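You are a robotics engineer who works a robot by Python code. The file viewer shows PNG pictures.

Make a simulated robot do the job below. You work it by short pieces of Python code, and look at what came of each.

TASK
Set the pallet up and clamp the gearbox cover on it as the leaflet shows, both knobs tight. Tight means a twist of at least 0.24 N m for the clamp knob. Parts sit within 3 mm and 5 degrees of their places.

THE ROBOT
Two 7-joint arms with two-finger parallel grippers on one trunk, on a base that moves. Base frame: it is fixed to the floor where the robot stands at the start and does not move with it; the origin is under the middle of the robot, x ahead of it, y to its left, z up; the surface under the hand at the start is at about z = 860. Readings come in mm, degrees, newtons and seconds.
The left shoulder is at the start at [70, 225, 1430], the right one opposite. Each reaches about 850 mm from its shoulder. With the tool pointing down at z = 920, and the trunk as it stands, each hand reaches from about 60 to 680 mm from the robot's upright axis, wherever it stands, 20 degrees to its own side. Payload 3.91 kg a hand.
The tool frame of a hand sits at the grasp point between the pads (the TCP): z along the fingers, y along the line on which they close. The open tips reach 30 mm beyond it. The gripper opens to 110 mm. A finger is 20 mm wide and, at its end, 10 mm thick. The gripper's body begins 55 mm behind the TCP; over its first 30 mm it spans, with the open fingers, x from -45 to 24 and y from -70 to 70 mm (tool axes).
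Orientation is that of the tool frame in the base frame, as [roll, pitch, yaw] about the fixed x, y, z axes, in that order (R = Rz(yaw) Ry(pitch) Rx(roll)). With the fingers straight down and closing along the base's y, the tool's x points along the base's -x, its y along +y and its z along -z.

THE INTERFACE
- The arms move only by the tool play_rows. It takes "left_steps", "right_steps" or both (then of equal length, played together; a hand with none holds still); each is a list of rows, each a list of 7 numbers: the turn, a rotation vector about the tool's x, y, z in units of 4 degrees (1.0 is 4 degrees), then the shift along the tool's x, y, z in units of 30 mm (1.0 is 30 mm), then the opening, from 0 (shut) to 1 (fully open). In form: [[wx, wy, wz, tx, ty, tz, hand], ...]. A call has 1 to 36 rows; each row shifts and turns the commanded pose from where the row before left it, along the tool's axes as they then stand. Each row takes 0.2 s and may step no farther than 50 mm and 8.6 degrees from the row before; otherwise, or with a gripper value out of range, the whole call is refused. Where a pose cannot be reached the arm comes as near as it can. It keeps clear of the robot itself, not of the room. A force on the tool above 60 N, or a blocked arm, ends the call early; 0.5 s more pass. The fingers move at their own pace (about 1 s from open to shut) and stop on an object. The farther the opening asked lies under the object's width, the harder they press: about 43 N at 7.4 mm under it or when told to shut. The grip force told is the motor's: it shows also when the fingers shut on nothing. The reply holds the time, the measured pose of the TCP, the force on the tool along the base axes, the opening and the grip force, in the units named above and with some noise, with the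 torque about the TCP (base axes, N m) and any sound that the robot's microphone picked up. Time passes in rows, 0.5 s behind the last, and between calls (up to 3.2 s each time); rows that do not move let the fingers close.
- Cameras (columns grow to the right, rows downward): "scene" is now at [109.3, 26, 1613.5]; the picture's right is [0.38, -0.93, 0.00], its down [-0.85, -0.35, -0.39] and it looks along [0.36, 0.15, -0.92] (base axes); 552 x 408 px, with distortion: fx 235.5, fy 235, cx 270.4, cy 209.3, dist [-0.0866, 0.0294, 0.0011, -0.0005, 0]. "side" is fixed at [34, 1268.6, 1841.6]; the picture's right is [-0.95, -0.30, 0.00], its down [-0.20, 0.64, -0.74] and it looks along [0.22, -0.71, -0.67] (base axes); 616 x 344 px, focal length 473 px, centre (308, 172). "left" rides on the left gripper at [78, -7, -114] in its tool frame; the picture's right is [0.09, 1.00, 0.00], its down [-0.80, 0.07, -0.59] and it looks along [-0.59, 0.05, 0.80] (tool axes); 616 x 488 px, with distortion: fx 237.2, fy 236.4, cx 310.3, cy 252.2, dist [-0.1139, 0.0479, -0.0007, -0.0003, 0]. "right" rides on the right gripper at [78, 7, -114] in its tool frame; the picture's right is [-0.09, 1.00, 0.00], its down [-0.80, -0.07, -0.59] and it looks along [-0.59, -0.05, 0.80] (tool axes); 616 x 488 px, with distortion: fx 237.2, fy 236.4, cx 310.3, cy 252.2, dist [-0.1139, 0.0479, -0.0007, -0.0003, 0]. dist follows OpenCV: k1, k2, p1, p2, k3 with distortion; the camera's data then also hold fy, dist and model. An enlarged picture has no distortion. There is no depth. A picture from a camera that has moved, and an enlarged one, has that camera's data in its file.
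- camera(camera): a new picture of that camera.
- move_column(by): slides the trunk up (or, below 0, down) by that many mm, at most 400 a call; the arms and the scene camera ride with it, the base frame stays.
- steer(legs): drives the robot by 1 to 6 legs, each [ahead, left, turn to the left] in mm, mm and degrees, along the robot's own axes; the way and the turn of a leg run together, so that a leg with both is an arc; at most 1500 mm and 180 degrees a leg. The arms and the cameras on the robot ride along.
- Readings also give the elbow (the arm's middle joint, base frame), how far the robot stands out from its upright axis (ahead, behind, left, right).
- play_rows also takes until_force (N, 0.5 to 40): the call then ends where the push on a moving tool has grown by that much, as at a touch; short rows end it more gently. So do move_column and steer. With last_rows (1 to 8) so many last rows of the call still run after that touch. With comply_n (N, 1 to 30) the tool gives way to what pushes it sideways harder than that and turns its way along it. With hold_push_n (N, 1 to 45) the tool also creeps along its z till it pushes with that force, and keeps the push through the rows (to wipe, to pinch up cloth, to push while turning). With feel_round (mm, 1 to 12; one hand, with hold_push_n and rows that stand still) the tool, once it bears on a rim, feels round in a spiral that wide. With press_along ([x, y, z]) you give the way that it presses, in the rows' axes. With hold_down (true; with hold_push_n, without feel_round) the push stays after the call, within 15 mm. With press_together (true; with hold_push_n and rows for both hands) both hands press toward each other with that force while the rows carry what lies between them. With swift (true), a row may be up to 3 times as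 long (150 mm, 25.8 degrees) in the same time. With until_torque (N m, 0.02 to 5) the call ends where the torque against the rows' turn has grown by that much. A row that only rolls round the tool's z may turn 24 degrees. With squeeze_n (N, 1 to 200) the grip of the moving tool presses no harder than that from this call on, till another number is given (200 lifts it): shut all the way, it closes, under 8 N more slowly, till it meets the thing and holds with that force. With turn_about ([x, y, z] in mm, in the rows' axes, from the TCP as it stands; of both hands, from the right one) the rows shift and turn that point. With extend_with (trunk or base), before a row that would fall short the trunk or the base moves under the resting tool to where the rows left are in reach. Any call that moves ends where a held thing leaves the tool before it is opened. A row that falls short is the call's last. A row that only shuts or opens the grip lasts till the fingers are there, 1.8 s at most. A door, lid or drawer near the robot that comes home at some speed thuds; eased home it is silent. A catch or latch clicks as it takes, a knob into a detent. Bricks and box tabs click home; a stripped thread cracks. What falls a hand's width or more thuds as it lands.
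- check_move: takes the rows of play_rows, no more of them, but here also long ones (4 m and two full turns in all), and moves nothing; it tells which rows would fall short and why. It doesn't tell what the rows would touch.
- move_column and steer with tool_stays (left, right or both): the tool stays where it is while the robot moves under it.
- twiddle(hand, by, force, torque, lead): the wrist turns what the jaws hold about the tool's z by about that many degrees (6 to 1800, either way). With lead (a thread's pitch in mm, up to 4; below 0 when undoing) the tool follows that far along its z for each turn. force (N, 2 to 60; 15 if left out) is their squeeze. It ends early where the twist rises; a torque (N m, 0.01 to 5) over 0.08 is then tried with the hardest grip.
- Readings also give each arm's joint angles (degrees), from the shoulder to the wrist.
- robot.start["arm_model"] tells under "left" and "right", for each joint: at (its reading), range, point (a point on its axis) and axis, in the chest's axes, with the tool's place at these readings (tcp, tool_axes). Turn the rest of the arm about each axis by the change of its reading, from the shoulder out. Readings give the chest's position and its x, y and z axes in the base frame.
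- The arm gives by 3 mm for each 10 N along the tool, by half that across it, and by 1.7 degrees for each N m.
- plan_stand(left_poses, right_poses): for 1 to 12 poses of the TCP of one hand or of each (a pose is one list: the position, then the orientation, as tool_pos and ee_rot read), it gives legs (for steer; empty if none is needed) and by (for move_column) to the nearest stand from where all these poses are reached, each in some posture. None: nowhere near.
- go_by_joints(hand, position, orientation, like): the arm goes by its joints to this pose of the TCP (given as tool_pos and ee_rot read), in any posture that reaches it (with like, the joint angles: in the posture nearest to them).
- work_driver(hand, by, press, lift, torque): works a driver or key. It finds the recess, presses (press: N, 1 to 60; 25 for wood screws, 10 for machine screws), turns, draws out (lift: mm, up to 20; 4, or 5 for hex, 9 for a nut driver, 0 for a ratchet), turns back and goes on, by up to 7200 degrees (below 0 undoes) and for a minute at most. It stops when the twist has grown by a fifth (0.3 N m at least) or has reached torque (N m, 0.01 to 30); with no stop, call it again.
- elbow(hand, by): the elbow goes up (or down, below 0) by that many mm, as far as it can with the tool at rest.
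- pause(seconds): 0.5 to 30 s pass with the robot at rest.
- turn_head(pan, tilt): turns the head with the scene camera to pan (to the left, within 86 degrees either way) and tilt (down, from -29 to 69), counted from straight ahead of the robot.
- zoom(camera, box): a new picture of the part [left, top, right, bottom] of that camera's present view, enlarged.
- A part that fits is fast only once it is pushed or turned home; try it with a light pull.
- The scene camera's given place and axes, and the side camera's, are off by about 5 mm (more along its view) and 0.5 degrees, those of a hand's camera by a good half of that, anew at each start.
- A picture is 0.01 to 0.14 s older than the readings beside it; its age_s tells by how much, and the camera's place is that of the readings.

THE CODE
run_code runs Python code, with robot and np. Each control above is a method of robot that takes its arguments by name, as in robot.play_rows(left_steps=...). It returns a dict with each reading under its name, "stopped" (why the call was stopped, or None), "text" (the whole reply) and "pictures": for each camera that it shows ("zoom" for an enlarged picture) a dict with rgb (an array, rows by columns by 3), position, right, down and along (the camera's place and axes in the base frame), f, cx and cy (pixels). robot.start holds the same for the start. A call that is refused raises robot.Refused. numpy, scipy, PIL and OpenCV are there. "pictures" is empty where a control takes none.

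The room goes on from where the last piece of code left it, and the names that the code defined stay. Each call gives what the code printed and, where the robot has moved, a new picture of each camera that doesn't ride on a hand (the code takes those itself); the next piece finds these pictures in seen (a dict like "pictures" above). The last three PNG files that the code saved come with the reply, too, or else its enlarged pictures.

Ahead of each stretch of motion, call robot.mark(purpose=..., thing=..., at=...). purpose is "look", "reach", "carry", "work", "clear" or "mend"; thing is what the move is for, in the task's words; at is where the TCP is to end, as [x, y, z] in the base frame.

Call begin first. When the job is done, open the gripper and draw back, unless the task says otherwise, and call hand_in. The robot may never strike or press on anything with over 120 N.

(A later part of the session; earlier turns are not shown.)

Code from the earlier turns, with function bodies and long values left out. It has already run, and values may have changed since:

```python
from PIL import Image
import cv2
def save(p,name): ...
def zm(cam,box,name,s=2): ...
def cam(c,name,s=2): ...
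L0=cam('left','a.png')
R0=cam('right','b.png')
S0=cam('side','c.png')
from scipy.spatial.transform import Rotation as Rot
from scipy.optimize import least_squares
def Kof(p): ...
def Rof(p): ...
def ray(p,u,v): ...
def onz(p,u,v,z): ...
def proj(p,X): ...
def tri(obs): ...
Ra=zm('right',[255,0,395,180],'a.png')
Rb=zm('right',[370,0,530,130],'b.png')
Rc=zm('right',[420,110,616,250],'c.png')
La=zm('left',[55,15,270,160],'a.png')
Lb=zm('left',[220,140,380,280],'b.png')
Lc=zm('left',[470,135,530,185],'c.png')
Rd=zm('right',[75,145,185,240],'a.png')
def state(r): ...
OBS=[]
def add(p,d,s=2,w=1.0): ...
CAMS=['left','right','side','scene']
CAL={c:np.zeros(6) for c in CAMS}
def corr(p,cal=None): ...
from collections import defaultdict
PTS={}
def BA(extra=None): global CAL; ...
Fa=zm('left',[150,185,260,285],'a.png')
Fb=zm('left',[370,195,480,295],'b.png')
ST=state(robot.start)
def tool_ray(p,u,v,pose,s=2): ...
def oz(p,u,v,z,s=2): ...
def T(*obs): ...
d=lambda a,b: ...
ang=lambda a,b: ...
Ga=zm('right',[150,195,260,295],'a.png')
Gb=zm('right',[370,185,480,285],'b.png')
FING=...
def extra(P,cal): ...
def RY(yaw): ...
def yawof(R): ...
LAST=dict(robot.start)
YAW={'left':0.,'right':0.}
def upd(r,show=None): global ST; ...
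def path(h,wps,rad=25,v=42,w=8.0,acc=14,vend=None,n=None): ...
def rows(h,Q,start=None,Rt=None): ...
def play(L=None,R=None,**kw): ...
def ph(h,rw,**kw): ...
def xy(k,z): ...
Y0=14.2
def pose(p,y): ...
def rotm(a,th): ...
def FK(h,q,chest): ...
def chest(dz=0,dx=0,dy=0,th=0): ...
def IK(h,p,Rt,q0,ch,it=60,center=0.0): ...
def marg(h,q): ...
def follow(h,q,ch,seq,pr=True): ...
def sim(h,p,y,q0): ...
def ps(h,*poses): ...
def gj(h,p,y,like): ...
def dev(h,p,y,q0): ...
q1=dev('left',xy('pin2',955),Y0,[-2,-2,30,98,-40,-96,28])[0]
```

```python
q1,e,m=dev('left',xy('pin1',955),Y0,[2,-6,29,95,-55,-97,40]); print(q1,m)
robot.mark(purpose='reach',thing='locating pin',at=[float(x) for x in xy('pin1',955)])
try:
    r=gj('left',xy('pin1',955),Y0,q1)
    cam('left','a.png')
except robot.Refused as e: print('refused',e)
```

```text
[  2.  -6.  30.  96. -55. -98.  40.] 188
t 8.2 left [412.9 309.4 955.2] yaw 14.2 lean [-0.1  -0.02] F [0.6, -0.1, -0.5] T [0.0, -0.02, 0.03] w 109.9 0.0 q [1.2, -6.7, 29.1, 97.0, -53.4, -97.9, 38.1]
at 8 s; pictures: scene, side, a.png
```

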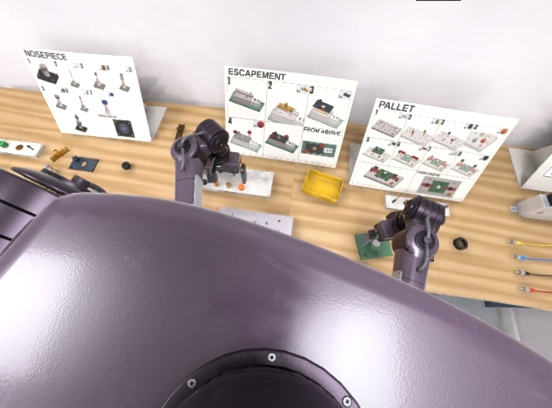

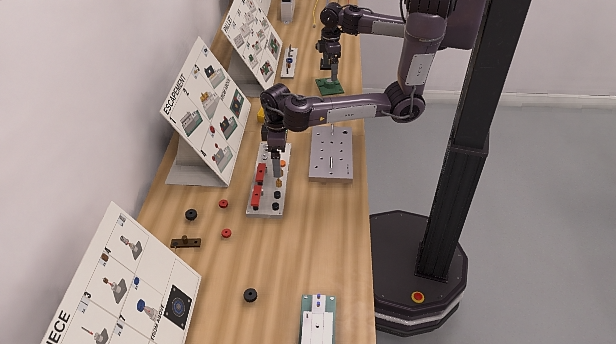

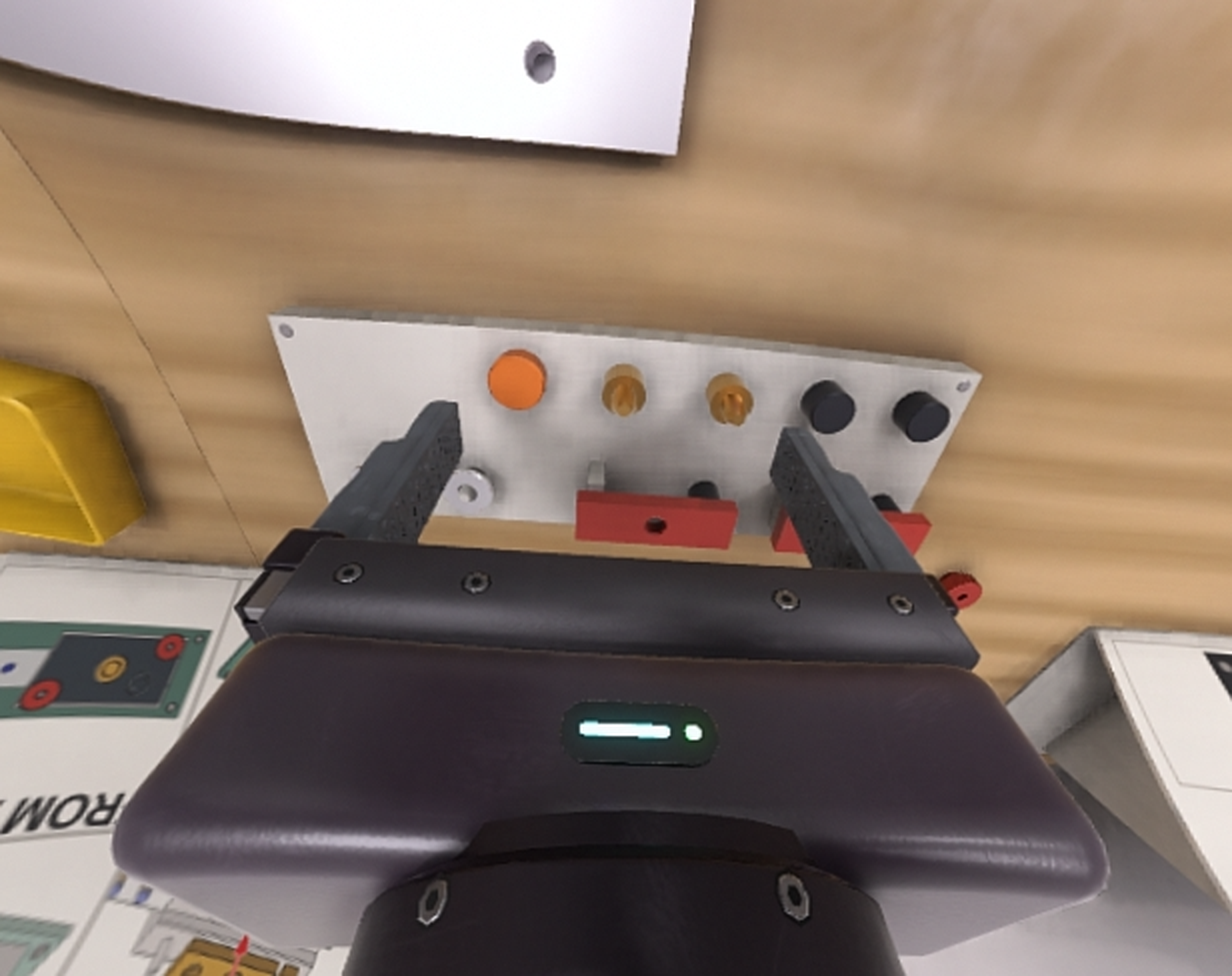

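```python
def look(c,box,name,pts=None,s=2):
    if c in('left','right') and len(box)==2:   # (point, half width px)
        p0=robot.camera(camera=c)['pictures'][c]; p0['cam']=c; u,v=proj(corr(p0),box[0])[0]; hw=box[1]; hh=hw*488/616
        u=np.clip(u,hw,616-hw); v=np.clip(v,hh,488-hh); box=[int(u-hw),int(v-hh),int(u+hw),int(v+hh)]
    p=robot.zoom(camera=c,box=box)['pictures']['zoom']; p['cam']=c; p['pose']=ST.get(c)
    show(p,name,pts,s); return p
def show(p,name,pts=None,s=2,circ=()):
    im=np.array(Image.fromarray(np.asarray(p['rgb']).astype(np.uint8)).resize((p['rgb'].shape[1]*s,p['rgb'].shape[0]*s),Image.LANCZOS)); q=corr(p); out={}
    for k,X in (PTS if pts is None else pts).items():
        if (X-q['position'])@q['along']<10: continue
        u,v=proj(q,X)[0]*s-.5
        if 0<u<im.shape[1] and 0<v<im.shape[0]:
            cv2.circle(im,(int(round(u*16)),int(round(v*16))),24,(0,255,0),-1,cv2.LINE_AA,4); out[k]=(round(u),round(v))
    for X,r_ in circ:
        a=np.linspace(0,2*np.pi,37)[:-1]
        for u,v in proj(q,X+r_*np.c_[np.cos(a),np.sin(a),0*a])*s-.5: cv2.circle(im,(int(round(u*16)),int(round(v*16))),16,(0,255,255),-1,cv2.LINE_AA,4)
    Image.fromarray(im).save(name)
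    if out: print(name,out)
A1=look('left',[225,160,385,286],'a.png'); A2=look('left',[380,160,510,290],'b.png'); A3=look('left',[240,0,360,95],'c.png')
print(A1['position'],A2['position'],A3['position']); t,R=ST['left']; print(R.T@(A1['position']-t),np.round(R.T@Rof(A1),4).T.tolist())
```

```text
a.png {'plug': (274, 251), 'pin1': (685, 359), 'pin2': (1119, 392), 'cl1': (801, 797), 'w1': (76, 686), 'c1b': (1120, 748), 'c1c': (1076, 887), 'c1d': (497, 849), 'c1a': (509, 707)}
b.png {'pin2': (53, 389), 'rest1': (404, 363), 'cl2': (476, 813), 'c1b': (53, 722), 'c1c': (13, 852), 'rest2': (768, 392), 'ts1': (915, 249)}
c.png {'OL': (335, 288), 'cFL': (1008, 777)}
[ 341.   283.9 1068.6] [ 341.   283.9 1068.6] [ 341.   283.9 1068.6]
[  76.16   -7.08 -113.27] [[0.0857, 0.9963, 0.0001], [-0.8011, 0.0689, -0.5944], [-0.5922, 0.0509, 0.8042]]
at 8 s; pictures: a.png, b.png, c.png
```

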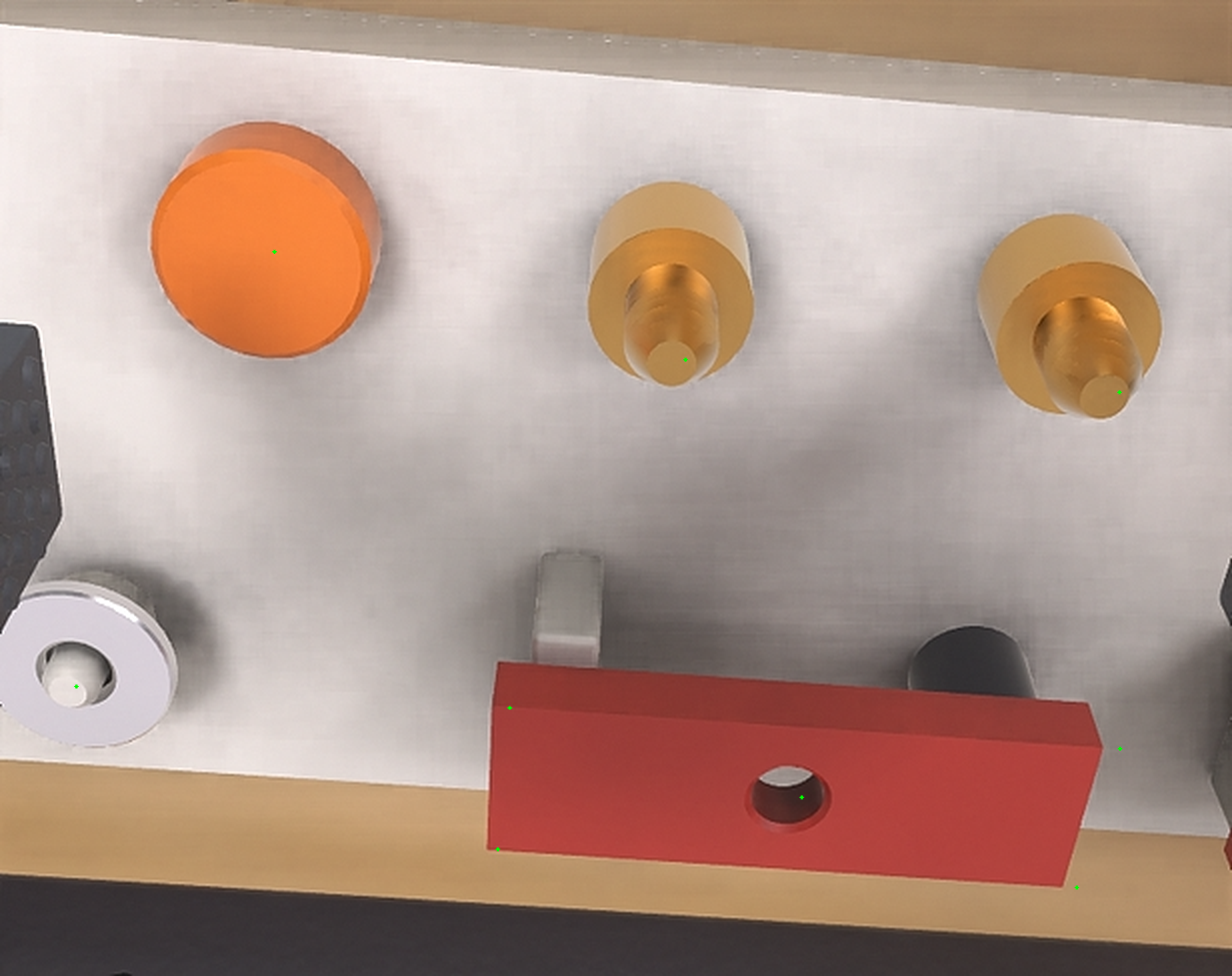

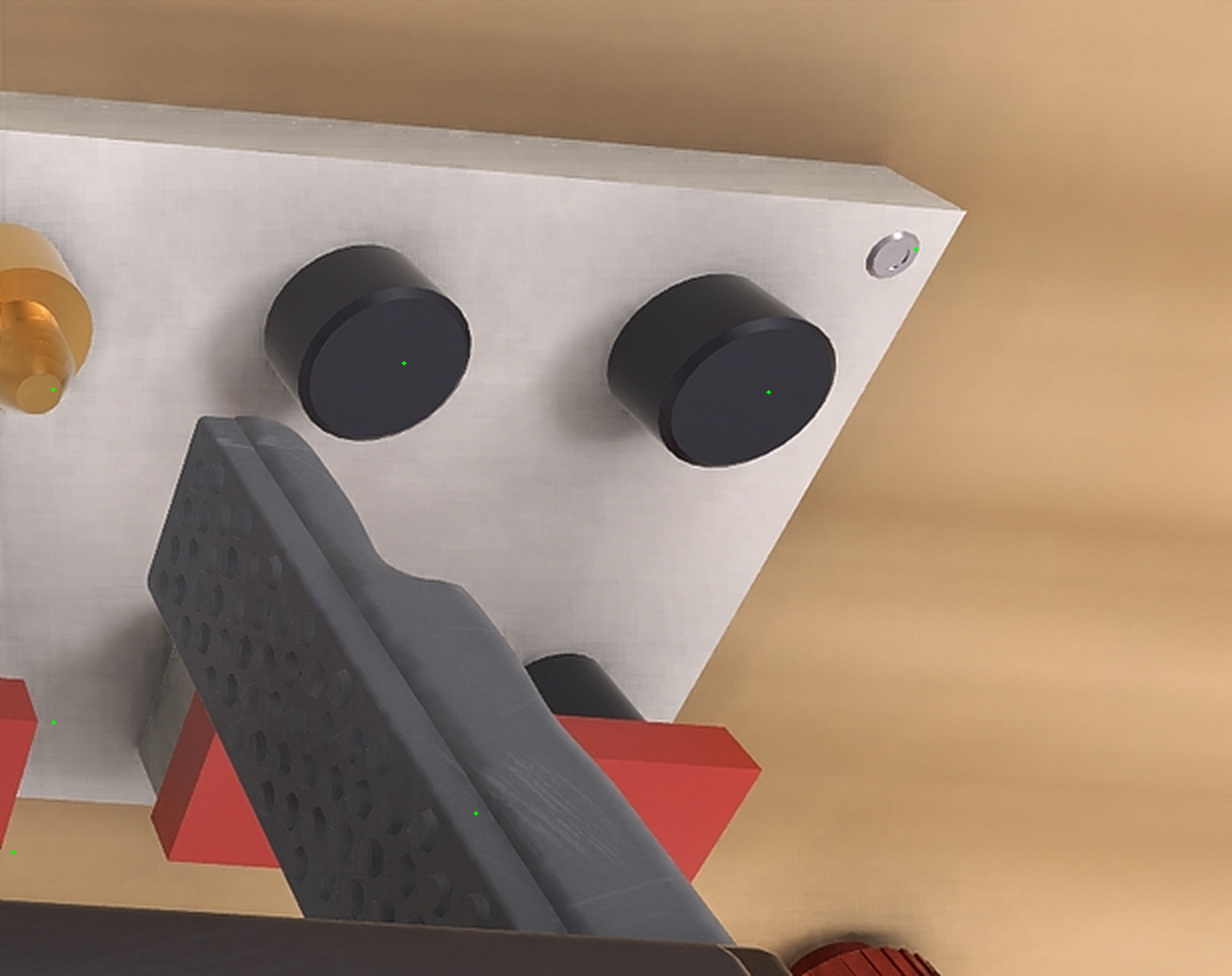

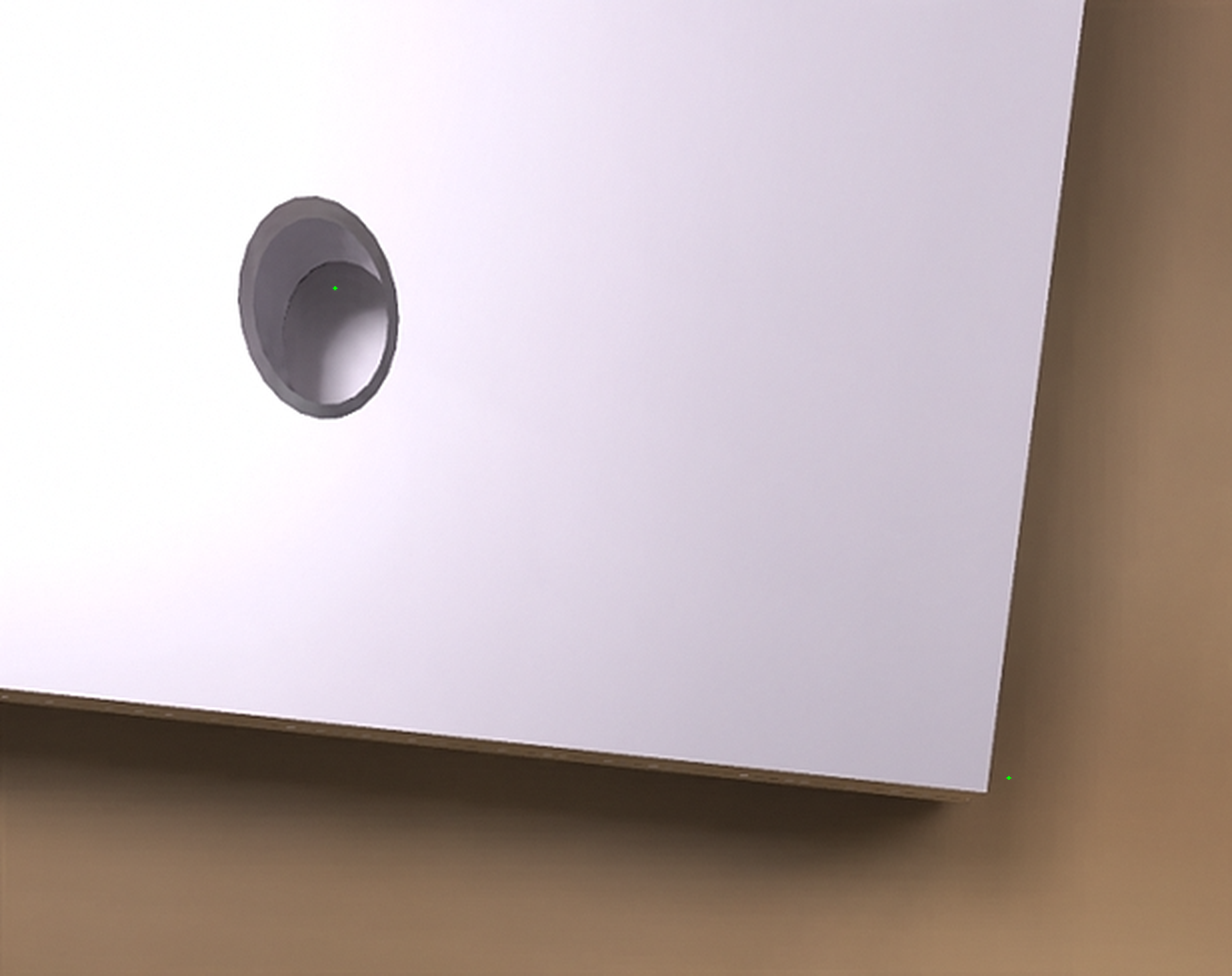

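```python
ST0=state(robot.start)
def orth(R): U,_,Vt=np.linalg.svd(R); return U@Vt
MNT={}
for h,p in (('left',L0),('right',R0)):
    q=corr(p); t,R=ST0[h]; MNT[h]=(R.T@(q['position']-t),R.T@Rof(q))
for h in MNT: CAL[h]=np.zeros(6)
for p in (La,Lb,Lc,L0,Fa,Fb): p['pose']=ST0['left']
for p in (Ra,Rb,Rc,Rd,R0,Ga,Gb): p['pose']=ST0['right']
def skey(p): return (p['cam'],)+tuple(np.round(p['pose'][0],2))
def corr(p,cal=None):
    cal=cal or CAL; e=cal[p['cam']]
    if p['cam'] in MNT:
        t,R=p['pose']; s=cal.get(skey(p))
        if s is not None: t=t+s[:3]; R=Rot.from_rotvec(np.radians(s[3:])).as_matrix()@R
        o=t+R@MNT[p['cam']][0]; R=R@MNT[p['cam']][1]
    else: o=np.array(p['position']); R=orth(Rof(p))
    R2=R@Rot.from_rotvec(np.radians(e[3:])).as_matrix()
    q=dict(p); q['position']=o+R@e[:3]; q['right'],q['down'],q['along']=R2.T; return q
GRID=dict(NR=(-40,-30),NM=(0,-30),NL=(40,-30),MR=(-40,0),ML=(40,0),FR=(-40,30),FM=(0,30),FL=(40,30))
def BA(pr=True):
    global CAL
    by=defaultdict(list)
    for p,k,u,v,w in OBS: by[k].append((p,u,v))
    names=[k for k in by if len({tuple(np.round(o[0]['position']/8)) for o in by[k]})>1]
    X0=[PTS[k] if k in PTS else tri([(corr(p),u,v) for p,u,v in by[k]])[0] for k in names]
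    pics={id(o[0]):o[0] for o in OBS}
    keys=CAMS+sorted({skey(p) for p in pics.values() if p['cam'] in MNT}); n0=6*len(keys)
    grp={i:np.array([(names.index(k),u,v,w) for p,k,u,v,w in OBS if id(p)==i and k in names]) for i in pics}
    def f(x):
        cal={c:x[6*i:6*i+6] for i,c in enumerate(keys)}; X=x[n0:].reshape(-1,3); res=[]
        for i,p in pics.items():
            g=grp[i]
            if len(g): res.append(((proj(corr(p,cal),X[g[:,0].astype(int)])-g[:,1:3])*g[:,3:4]/0.7).ravel())
        for c in keys:
            s=np.array([2,2,3,.3,.3,.3]) if c in('left','right') else np.array([4,4,7,.4,.4,.4]) if c in CAMS else np.array([.3,.3,.3,.08,.08,.08])
            res.append(cal[c]/s)
        P=dict(zip(names,X))
        zs=np.array([P[k][2] for k in ['PH','NR','NM','NL','MR','ML','FR','FM','FL','OR','OL','HL','cNR','cFL','cFR']]); res.append((zs-zs.mean())/0.1)
        res.append([(np.linalg.norm(P[a]-P[b])-100)/0.15 for a,b in (('NL','FR'),('NR','FL'))])
        for p,u,v,sx,sy,h in FING:
            q=corr(dict(p,pose=(np.zeros(3),np.eye(3))),cal); res.append(np.cross(np.array([9.5*sx,55*sy,30.])-q['position'],ray(q,(u+.5)/2,(v+.5)/2))/0.25)
        return np.concatenate(res)
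    s=least_squares(f,np.concatenate([CAL.get(c,np.zeros(6)) for c in keys]+X0),loss='soft_l1',f_scale=2,max_nfev=15)
    CAL={c:s.x[6*i:6*i+6] for i,c in enumerate(keys)}; PTS.update(zip(names,s.x[n0:].reshape(-1,3)))
    print('rms',np.sqrt(np.mean(s.fun**2)),'max',np.abs(s.fun).max())
    if pr:
        for c in keys: print(c if isinstance(c,str) else (c[0],np.array(c[1:])),CAL[c])
add(A1,dict(plug=(261,252),pin1=(672,363),pin2=(1104,396),cl1=(788,798),w1=(69,688),c1b=(1102,746),c1c=(1063,886),c1d=(487,849),c1a=(494,707)))
add(A2,dict(pin2=(38,393),rest1=(388,368),rest2=(752,397),ts1=(893,255),c1b=(37,720)))
add(A3,dict(OL=(318,309),cFL=(987,792)))
BA()
for k,v in PTS.items(): print(k,v)
show(A1,'a.png',circ=[(xy('pin1',875.8),9),(xy('pin1',889.8),9),(xy('pin2',875.8),9),(xy('plug',875.8),12.5),(xy('plug',884.5),12.5)])
```

```text
rms 0.48815326422441 max 4.101744478708806
left [-0.19  0.36 -0.16  0.12  0.05  0.01]
right [-0.11  0.37  0.13  0.14  0.04 -0.04]
side [-0.26  0.42  0.84 -0.58  0.2  -0.37]
scene [-1.05  2.37 -4.89 -0.4  -0.05 -0.54]
('left', array([ 344.6,  377.6, 1179.6])) [-0.08  0.28  0.01  0.04  0.04  0.04]
('left', array([412.9, 309.4, 955.2])) [ 0.17 -0.33  0.15 -0.03 -0.04 -0.03]
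('right', array([ 370.3,   64.6, 1082.6])) [-0.07  0.04 -0.16 -0.    0.01  0.02]
PH [277.11  59.57 880.64]
NR [276.33 115.94 880.64]
NM [266.56 154.74 880.64]
NL [256.69 193.48 880.64]
MR [305.38 123.32 880.63]
ML [285.79 200.84 880.64]
FR [334.57 130.74 880.63]
FM [324.61 169.38 880.64]
FL [314.87 208.18 880.63]
OR [358.84  95.69 880.63]
OL [319.67 250.68 880.64]
HL [269.6  264.71 880.63]
SL [276.08 239.45 924.51]
SR [315.41  84.46 923.95]
cNR [263.5   25.13 880.62]
cFL [328.   299.24 880.64]
cFR [389.53  57.05 880.64]
plug [423.42 266.69 883.41]
pin1 [412.66 310.33 902.66]
pin2 [401.72 353.79 902.53]
rest1 [390.64 397.7  887.98]
cl1 [461.3  342.16 903.56]
cl2 [437.87 434.13 903.61]
w1 [483.34 255.91 890.72]
red [527.14 465.48 874.56]
c1b [442.38 374.69 902.99]
c1c [463.28 379.81 903.72]
c1d [480.88 310.03 903.56]
c1a [460.56 305.21 902.5 ]
rest2 [379.53 440.92 888.62]
k1 [592.24 532.58 880.4 ]
w2 [494.36 212.59 891.04]
k2 [340.01 719.29 881.  ]
ts2 [434.44 167.28 874.38]
ts3 [519.79 188.87 873.96]
ts1 [361.42 455.82 874.84]
h1 [ 361.96 -204.55  861.29]
h2 [ 455.17 -244.95  860.3 ]
cc3 [ 473.92 -251.34  860.47]
cc4 [ 398.69 -294.09  861.04]
boss [ 408.35 -224.19  884.  ]
a.png {'plug': (262, 253), 'pin1': (672, 363), 'pin2': (1103, 396), 'cl1': (788, 798), 'w1': (68, 688), 'c1b': (1103, 747), 'c1c': (1063, 887), 'c1d': (487, 849), 'c1a': (495, 707)}
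at 8 s; pictures: a.png
```

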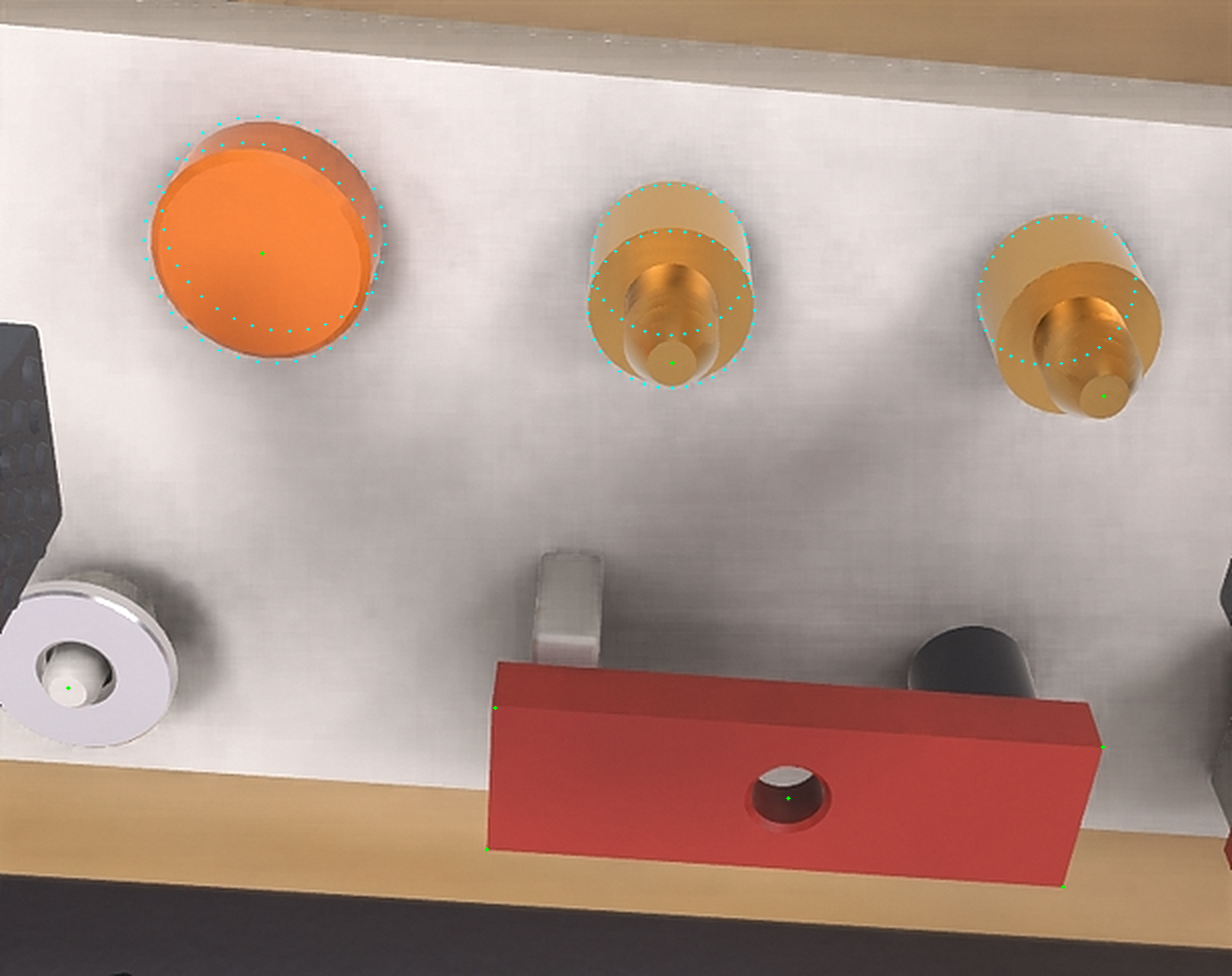

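```python
def mark(pu,th,at): robot.mark(purpose=pu,thing=th,at=[float(x) for x in at])
def lin(h,p,y,o,n,start=None):
    a=np.r_[ST[h][0],YAW[h],o] if start is None else np.r_[start[:4],o]
    return np.linspace(a,np.r_[p,y,o],n+1)[1:]
def still(o,n=1): return [[0.,0,0,0,0,0,o/110]]*n
Q1=lin('left',xy('pin1',937),Y0,30,6)
Q=np.vstack([Q1]+[np.r_[xy('pin1',z),Y0,30] for z in (930,921,913,908,906.5)])
mark('reach','locating pin',Q[-1,:3])
play(L=rows('left',Q)); print(ST['left'][0]-Q[-1,:3])
A4=look('left',(xy('pin1',890),70),'a.png')
```

```text
t 10.7 left [414.4 311.6 906.1] yaw 14.2 lean [0.07 0.12] F [0.0, -0.1, 0.7] T [0.0, 0.0, 0.01] w 29.9 0.0 q [-1.7, 1.9, 21.2, 89.1, -49.5, -86.9, 42.5]
left joints allow a turn about the tool's z of : [290.0, -250.0]
[ 1.74  1.27 -0.4 ]
Traceback (most recent call last):
  File "code25", line 10, in <module>
    A4=look('left',(xy('pin1',890),70),'a.png')
  File "code23", line 3, in look
    p0=robot.camera(camera=c)['pictures'][c]; p0['cam']=c; u,v=proj(corr(p0),box[0])[0]; hw=box[1]; hh=hw*488/616
                                                                    ~~~~^^^^
  File "code24", line 13, in corr
    t,R=p['pose']; s=cal.get(skey(p))
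        ~^^^^^^^^
KeyError: 'pose'
at 11 s; pictures: scene, side
```

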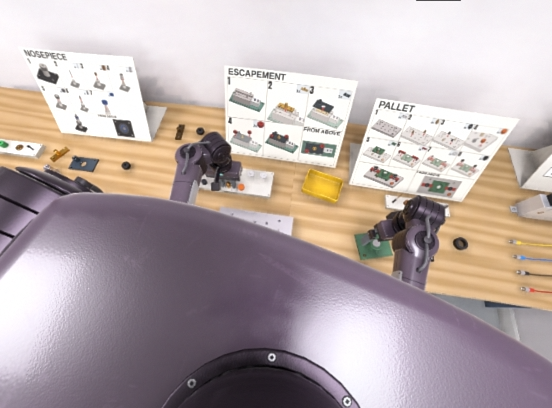

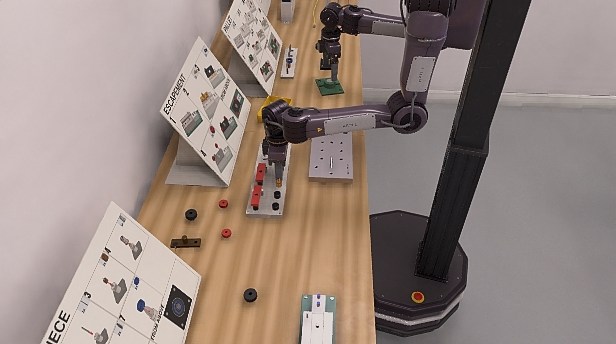

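```python
def look(c,box,name,pts=None,s=2,circ=()):
    if c in('left','right') and len(box)==2:
        p0=dict(L0 if c=='left' else R0,pose=ST[c]); u,v=proj(corr(p0),box[0])[0]; hw=box[1]; hh=hw*488/616
        u=np.clip(u,hw,616-hw); v=np.clip(v,hh,488-hh); box=[int(u-hw),int(v-hh),int(u+hw),int(v+hh)]
    r=robot.zoom(camera=c,box=box); p=r['pictures']['zoom']; p['cam']=c; p['pose']=ST.get(c)
    if c in ST: t,R=ST[c]; print('given mount',R.T@(p['position']-t))
    show(p,name,pts,s,circ); return p
A4=look('left',(xy('pin1',890),100),'a.png')
```

```text
given mount [  78.18   -6.27 -114.65]
a.png {'plug': (209, 436), 'pin1': (619, 563), 'pin2': (1057, 593), 'cl1': (735, 950), 'w1': (36, 836), 'c1b': (1043, 905), 'c1a': (447, 871)}
at 11 s; pictures: a.png
```

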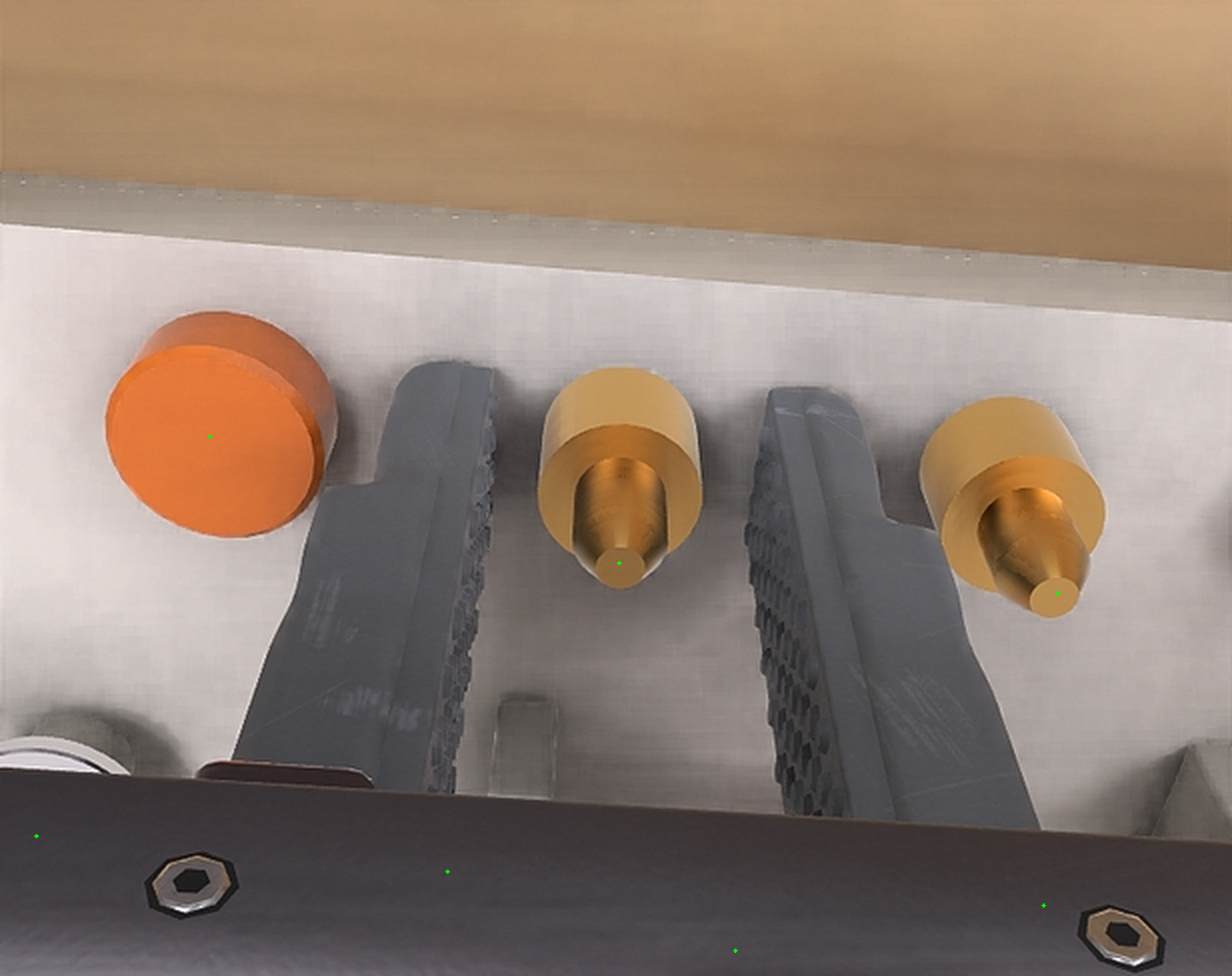

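```python
add(A4,dict(plug=(213,440),pin1=(620,567),pin2=(1054,596)))
Q=lin('left',xy('pin1',906.5),Y0,30,1)
play(L=rows('left',Q)+still(0),squeeze_n=30); print(ST['left'][0]-Q[-1,:3])
A5=look('left',(xy('pin1',890),100),'a.png')
```

```text
t 12.3 left [411.  309.7 907.1] yaw 14.2 lean [-0.17 -0.15] F [0.0, -0.1, -0.9] T [0.04, -0.03, 0.0] w 16.6 25.7 q [-2.0, 1.5, 21.5, 89.7, -49.7, -87.3, 42.4]
left joints allow a turn about the tool's z of : [290.0, -250.0]
[-1.66 -0.63  0.6 ]
given mount [  77.84   -6.6  -114.52]
a.png {'plug': (217, 435), 'pin1': (620, 561), 'pin2': (1051, 591), 'cl1': (734, 941), 'w1': (43, 826), 'c1b': (1038, 897), 'c1a': (449, 862)}
at 12 s; pictures: scene, side, a.png
```

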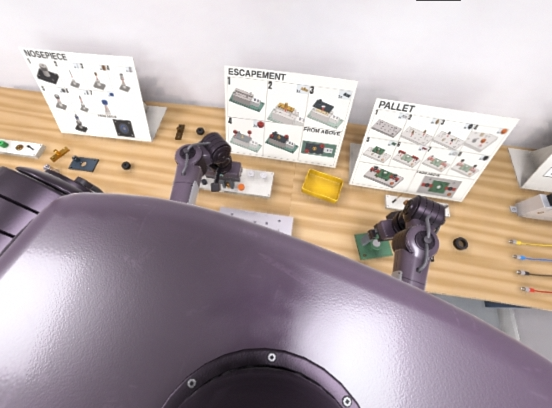

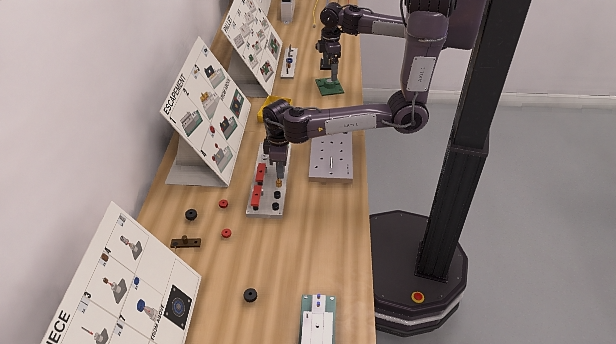

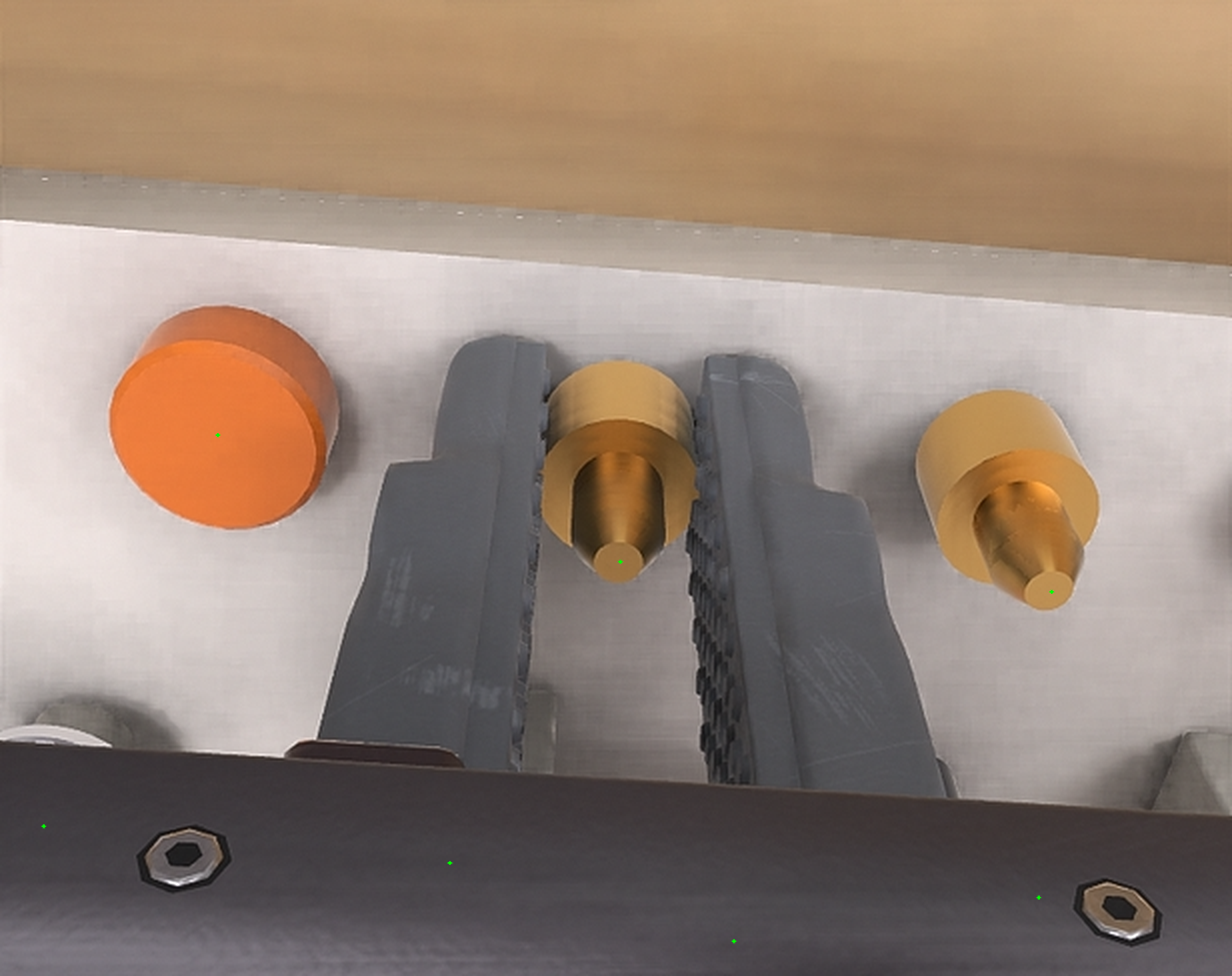

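```python
CMD={h:(ST[h][0].copy(),RY(YAW[h])) for h in ST}
def sync(h): CMD[h]=(ST[h][0].copy(),ST[h][1].copy())
def cy(h): return YAW[h]+(yawof(CMD[h][1])-YAW[h]+180)%360-180
def advance(h,rw):
    t,R=CMD[h]
    for r_ in rw: t=t+R@(np.array(r_[3:6])*30); R=R@Rot.from_rotvec(np.radians(np.array(r_[:3])*4)).as_matrix()
    CMD[h]=(t,R)
def cpath(h,wps,**kw):
    s,y=ST[h],YAW[h]; yy=cy(h); ST[h]=CMD[h]; YAW[h]=yy
    try: return path(h,wps,**kw)
    finally: ST[h]=s; YAW[h]=y
def crows(h,Q,**kw): return rows(h,Q,start=CMD[h],**kw)
def go(L=None,R=None,**kw):
    r=play(L=L,R=R,**kw)
    for h,x in (('left',L),('right',R)):
        if x is not None:
            advance(h,x); print('  err',h,ST[h][0]-CMD[h][0])
            if r.get('stopped'): sync(h)
    return r
def intool(h,X): t,R=ST[h]; return R.T@(np.array(X)-t)
def tcp_for(X,off,y): return np.array(X,float)-RY(y)@off
ZT,ZP=874.4,880.5
off=intool('left',xy('pin1',ZT)); print(off)
sync('left')
tgt=tcp_for(xy('FR',ZP+14),off,Y0); p0=CMD['left'][0]
Q=cpath('left',[(p0+[0,0,42],Y0,0),(np.r_[tgt[:2],p0[2]+42],Y0,0),(tgt,Y0,0)],rad=[20,20])
rw=crows('left',Q)+still(0); print(len(rw),robot.check_move(left_steps=rw)['text'])
mark('carry','locating pin',tgt)
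go(L=rw)
def held(h,off,dz=0): t,R=ST[h]; return t+R@(off+[0,0,dz])
B1=look('left',(xy('FR',885),110),'a.png',circ=[(held('left',off),9),(xy('FR',ZP),5)])
u,v=proj(corr(S0),xy('FR',895))[0]; B2=look('side',[int(u-25),int(v-14),int(u+25),int(v+14)],'b.png')
```

```text
[-1.88  0.26 32.69]
10 every row is in reach
t 14.2 left [343.7 153.1 947.9] yaw 14.2 lean [0.24 0.27] F [0.2, -0.1, 0.4] T [-0.03, -0.03, 0.0] w 0.0 20.4 q [-16.1, -2.9, -0.7, 109.2, -50.1, -94.3, 64.1]
STOPPED: stopped in row 7 (left hand): the held thing left the tool; the commanded pose is now the measured one
left joints allow a turn about the tool's z of : [40.0, -190.0]
stopped in row 7 (left hand) : the held thing left the tool; the commanded pose is now the measured one
  err left [10.9  23.07 20.71]
given mount [  77.5    -6.56 -112.73]
a.png {'NM': (975, 35), 'MR': (635, 277), 'ML': (1224, 331), 'FR': (630, 501), 'FM': (899, 522), 'FL': (1162, 544), 'OR': (365, 576), 'SR': (215, 328), 'cFR': (93, 675)}
b.png {'PH': (1184, 208), 'NR': (1085, 464), 'NM': (1083, 663), 'MR': (855, 455), 'FR': (624, 446), 'FM': (615, 643), 'OR': (522, 251), 'SR': (873, 2), 'cFR': (386, 40)}
at 15 s; pictures: scene, side, a.png, b.png
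```

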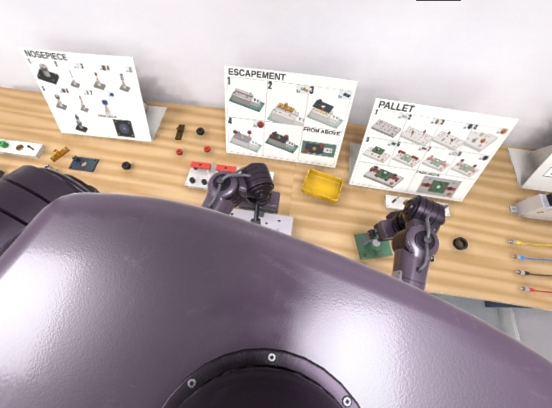

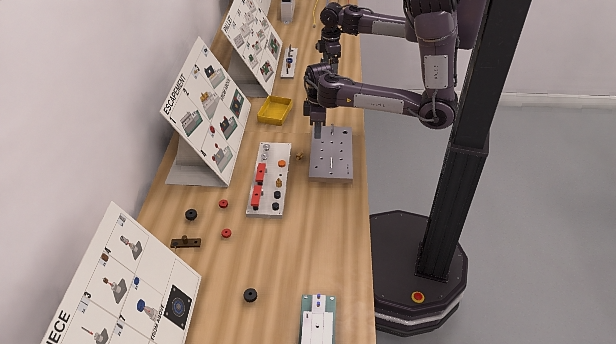

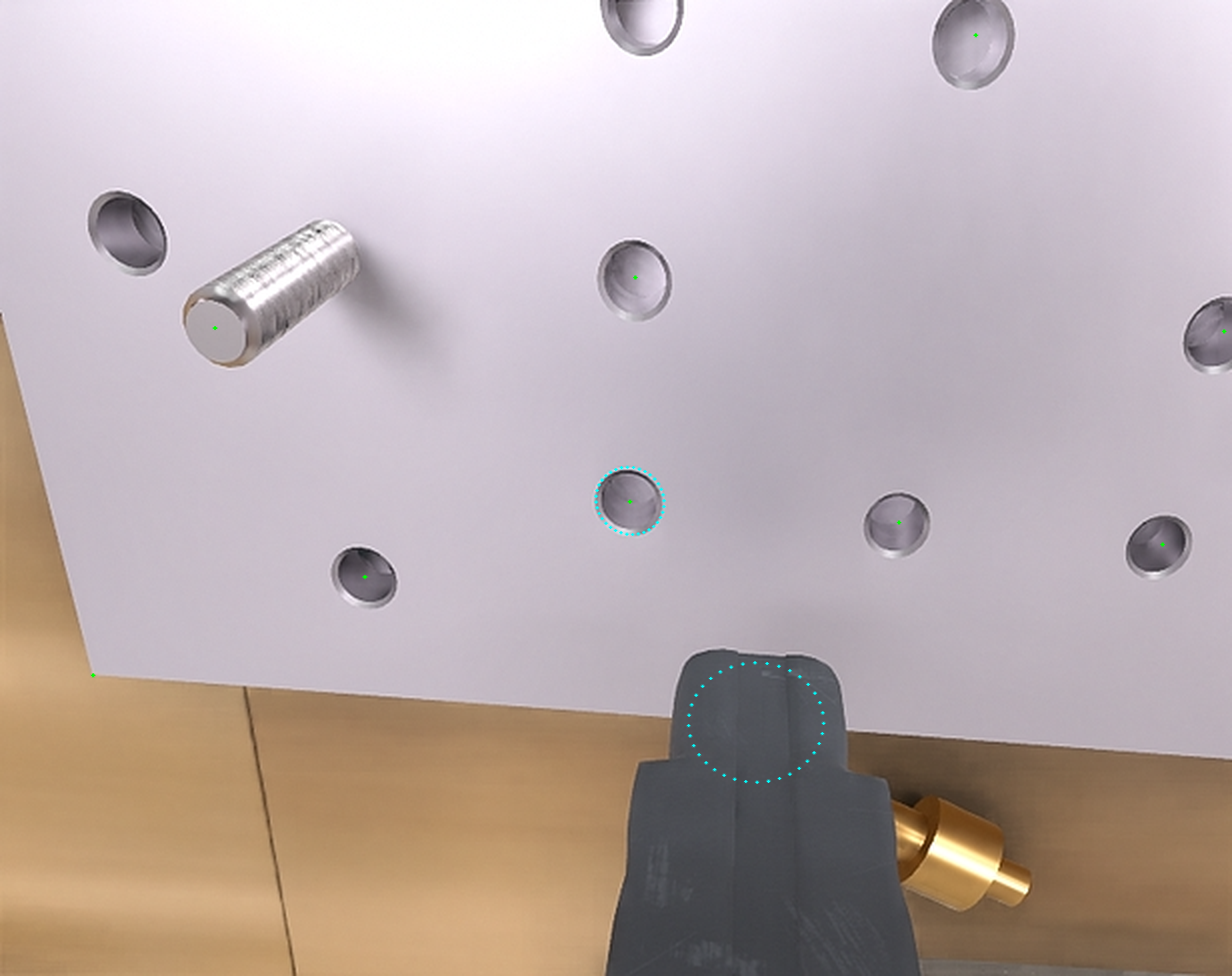

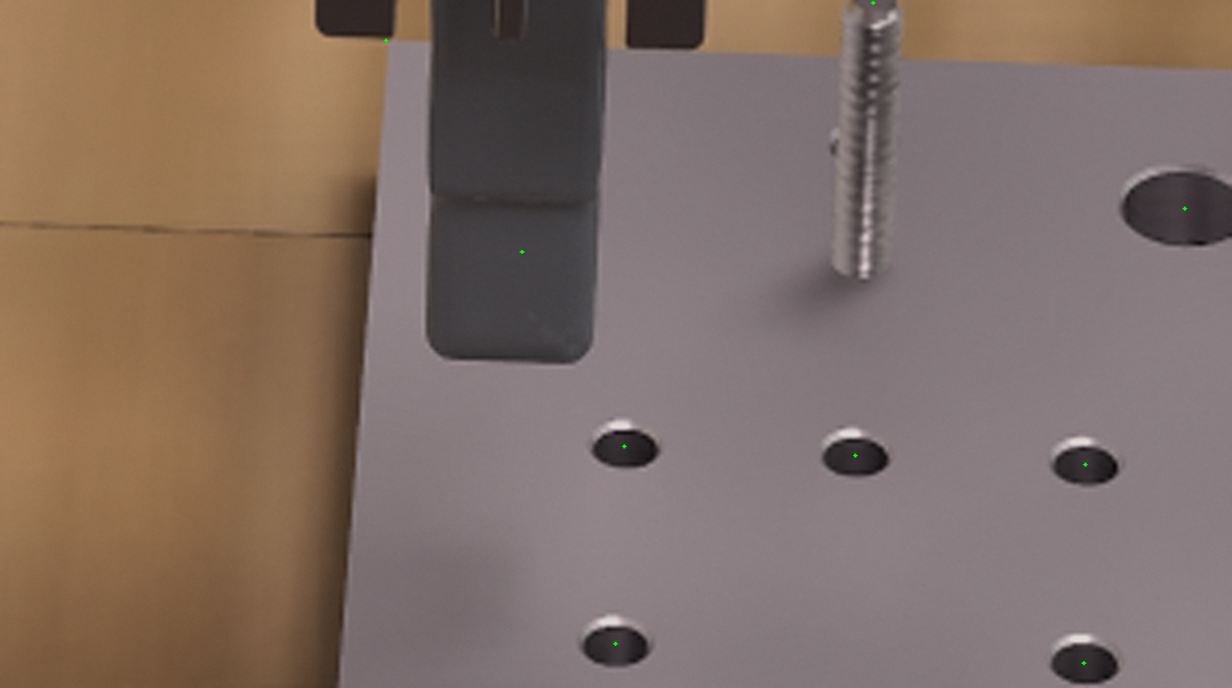

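```python
add(B1,dict(MR=(635,279),FR=(630,501),FM=(897,524),FL=(1159,546),OR=(364,576),SR=(215,330)))
print(Q)
C1=look('left',[300,170,560,330],'a.png')
C2=look('side',[270,145,314,170],'b.png')
C3=look('scene',[215,178,265,215],'c.png')
```

```text
[[411.   309.7  914.73  14.2    0.  ]
 [410.75 309.12 935.56  14.2    0.  ]
 [399.75 283.84 949.1   14.2    0.  ]
 [383.42 246.33 949.1   14.2    0.  ]
 [367.1  208.82 949.1   14.2    0.  ]
 [350.78 171.33 949.1   14.2    0.  ]
 [337.31 140.37 948.42  14.2    0.  ]
 [332.8  130.03 934.43  14.2    0.  ]
 [332.8  130.03 927.19  14.2    0.  ]]
given mount [  77.99   -6.44 -112.93]
a.png {'ML': (441, 22), 'FM': (168, 183), 'FL': (390, 202), 'OL': (575, 296), 'HL': (832, 58), 'SL': (843, 129), 'cFL': (752, 402), 'plug': (377, 686), 'pin1': (586, 759), 'pin2': (770, 768), 'rest1': (912, 731), 'cl1': (576, 900), 'cl2': (918, 916), 'w1': (237, 843), 'c1b': (725, 882), 'c1c': (689, 930), 'c1d': (431, 918), 'c1a': (455, 869), 'rest2': (1084, 742), 'w2': (72, 836), 'ts1': (1147, 667)}
b.png {'plug': (338, 488), 'pin1': (289, 633)}
c.png {'OL': (380, 791), 'cFL': (123, 631), 'plug': (576, 192), 'pin1': (282, 95), 'pin2': (5, 57)}
at 15 s; pictures: a.png, b.png, c.png
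```

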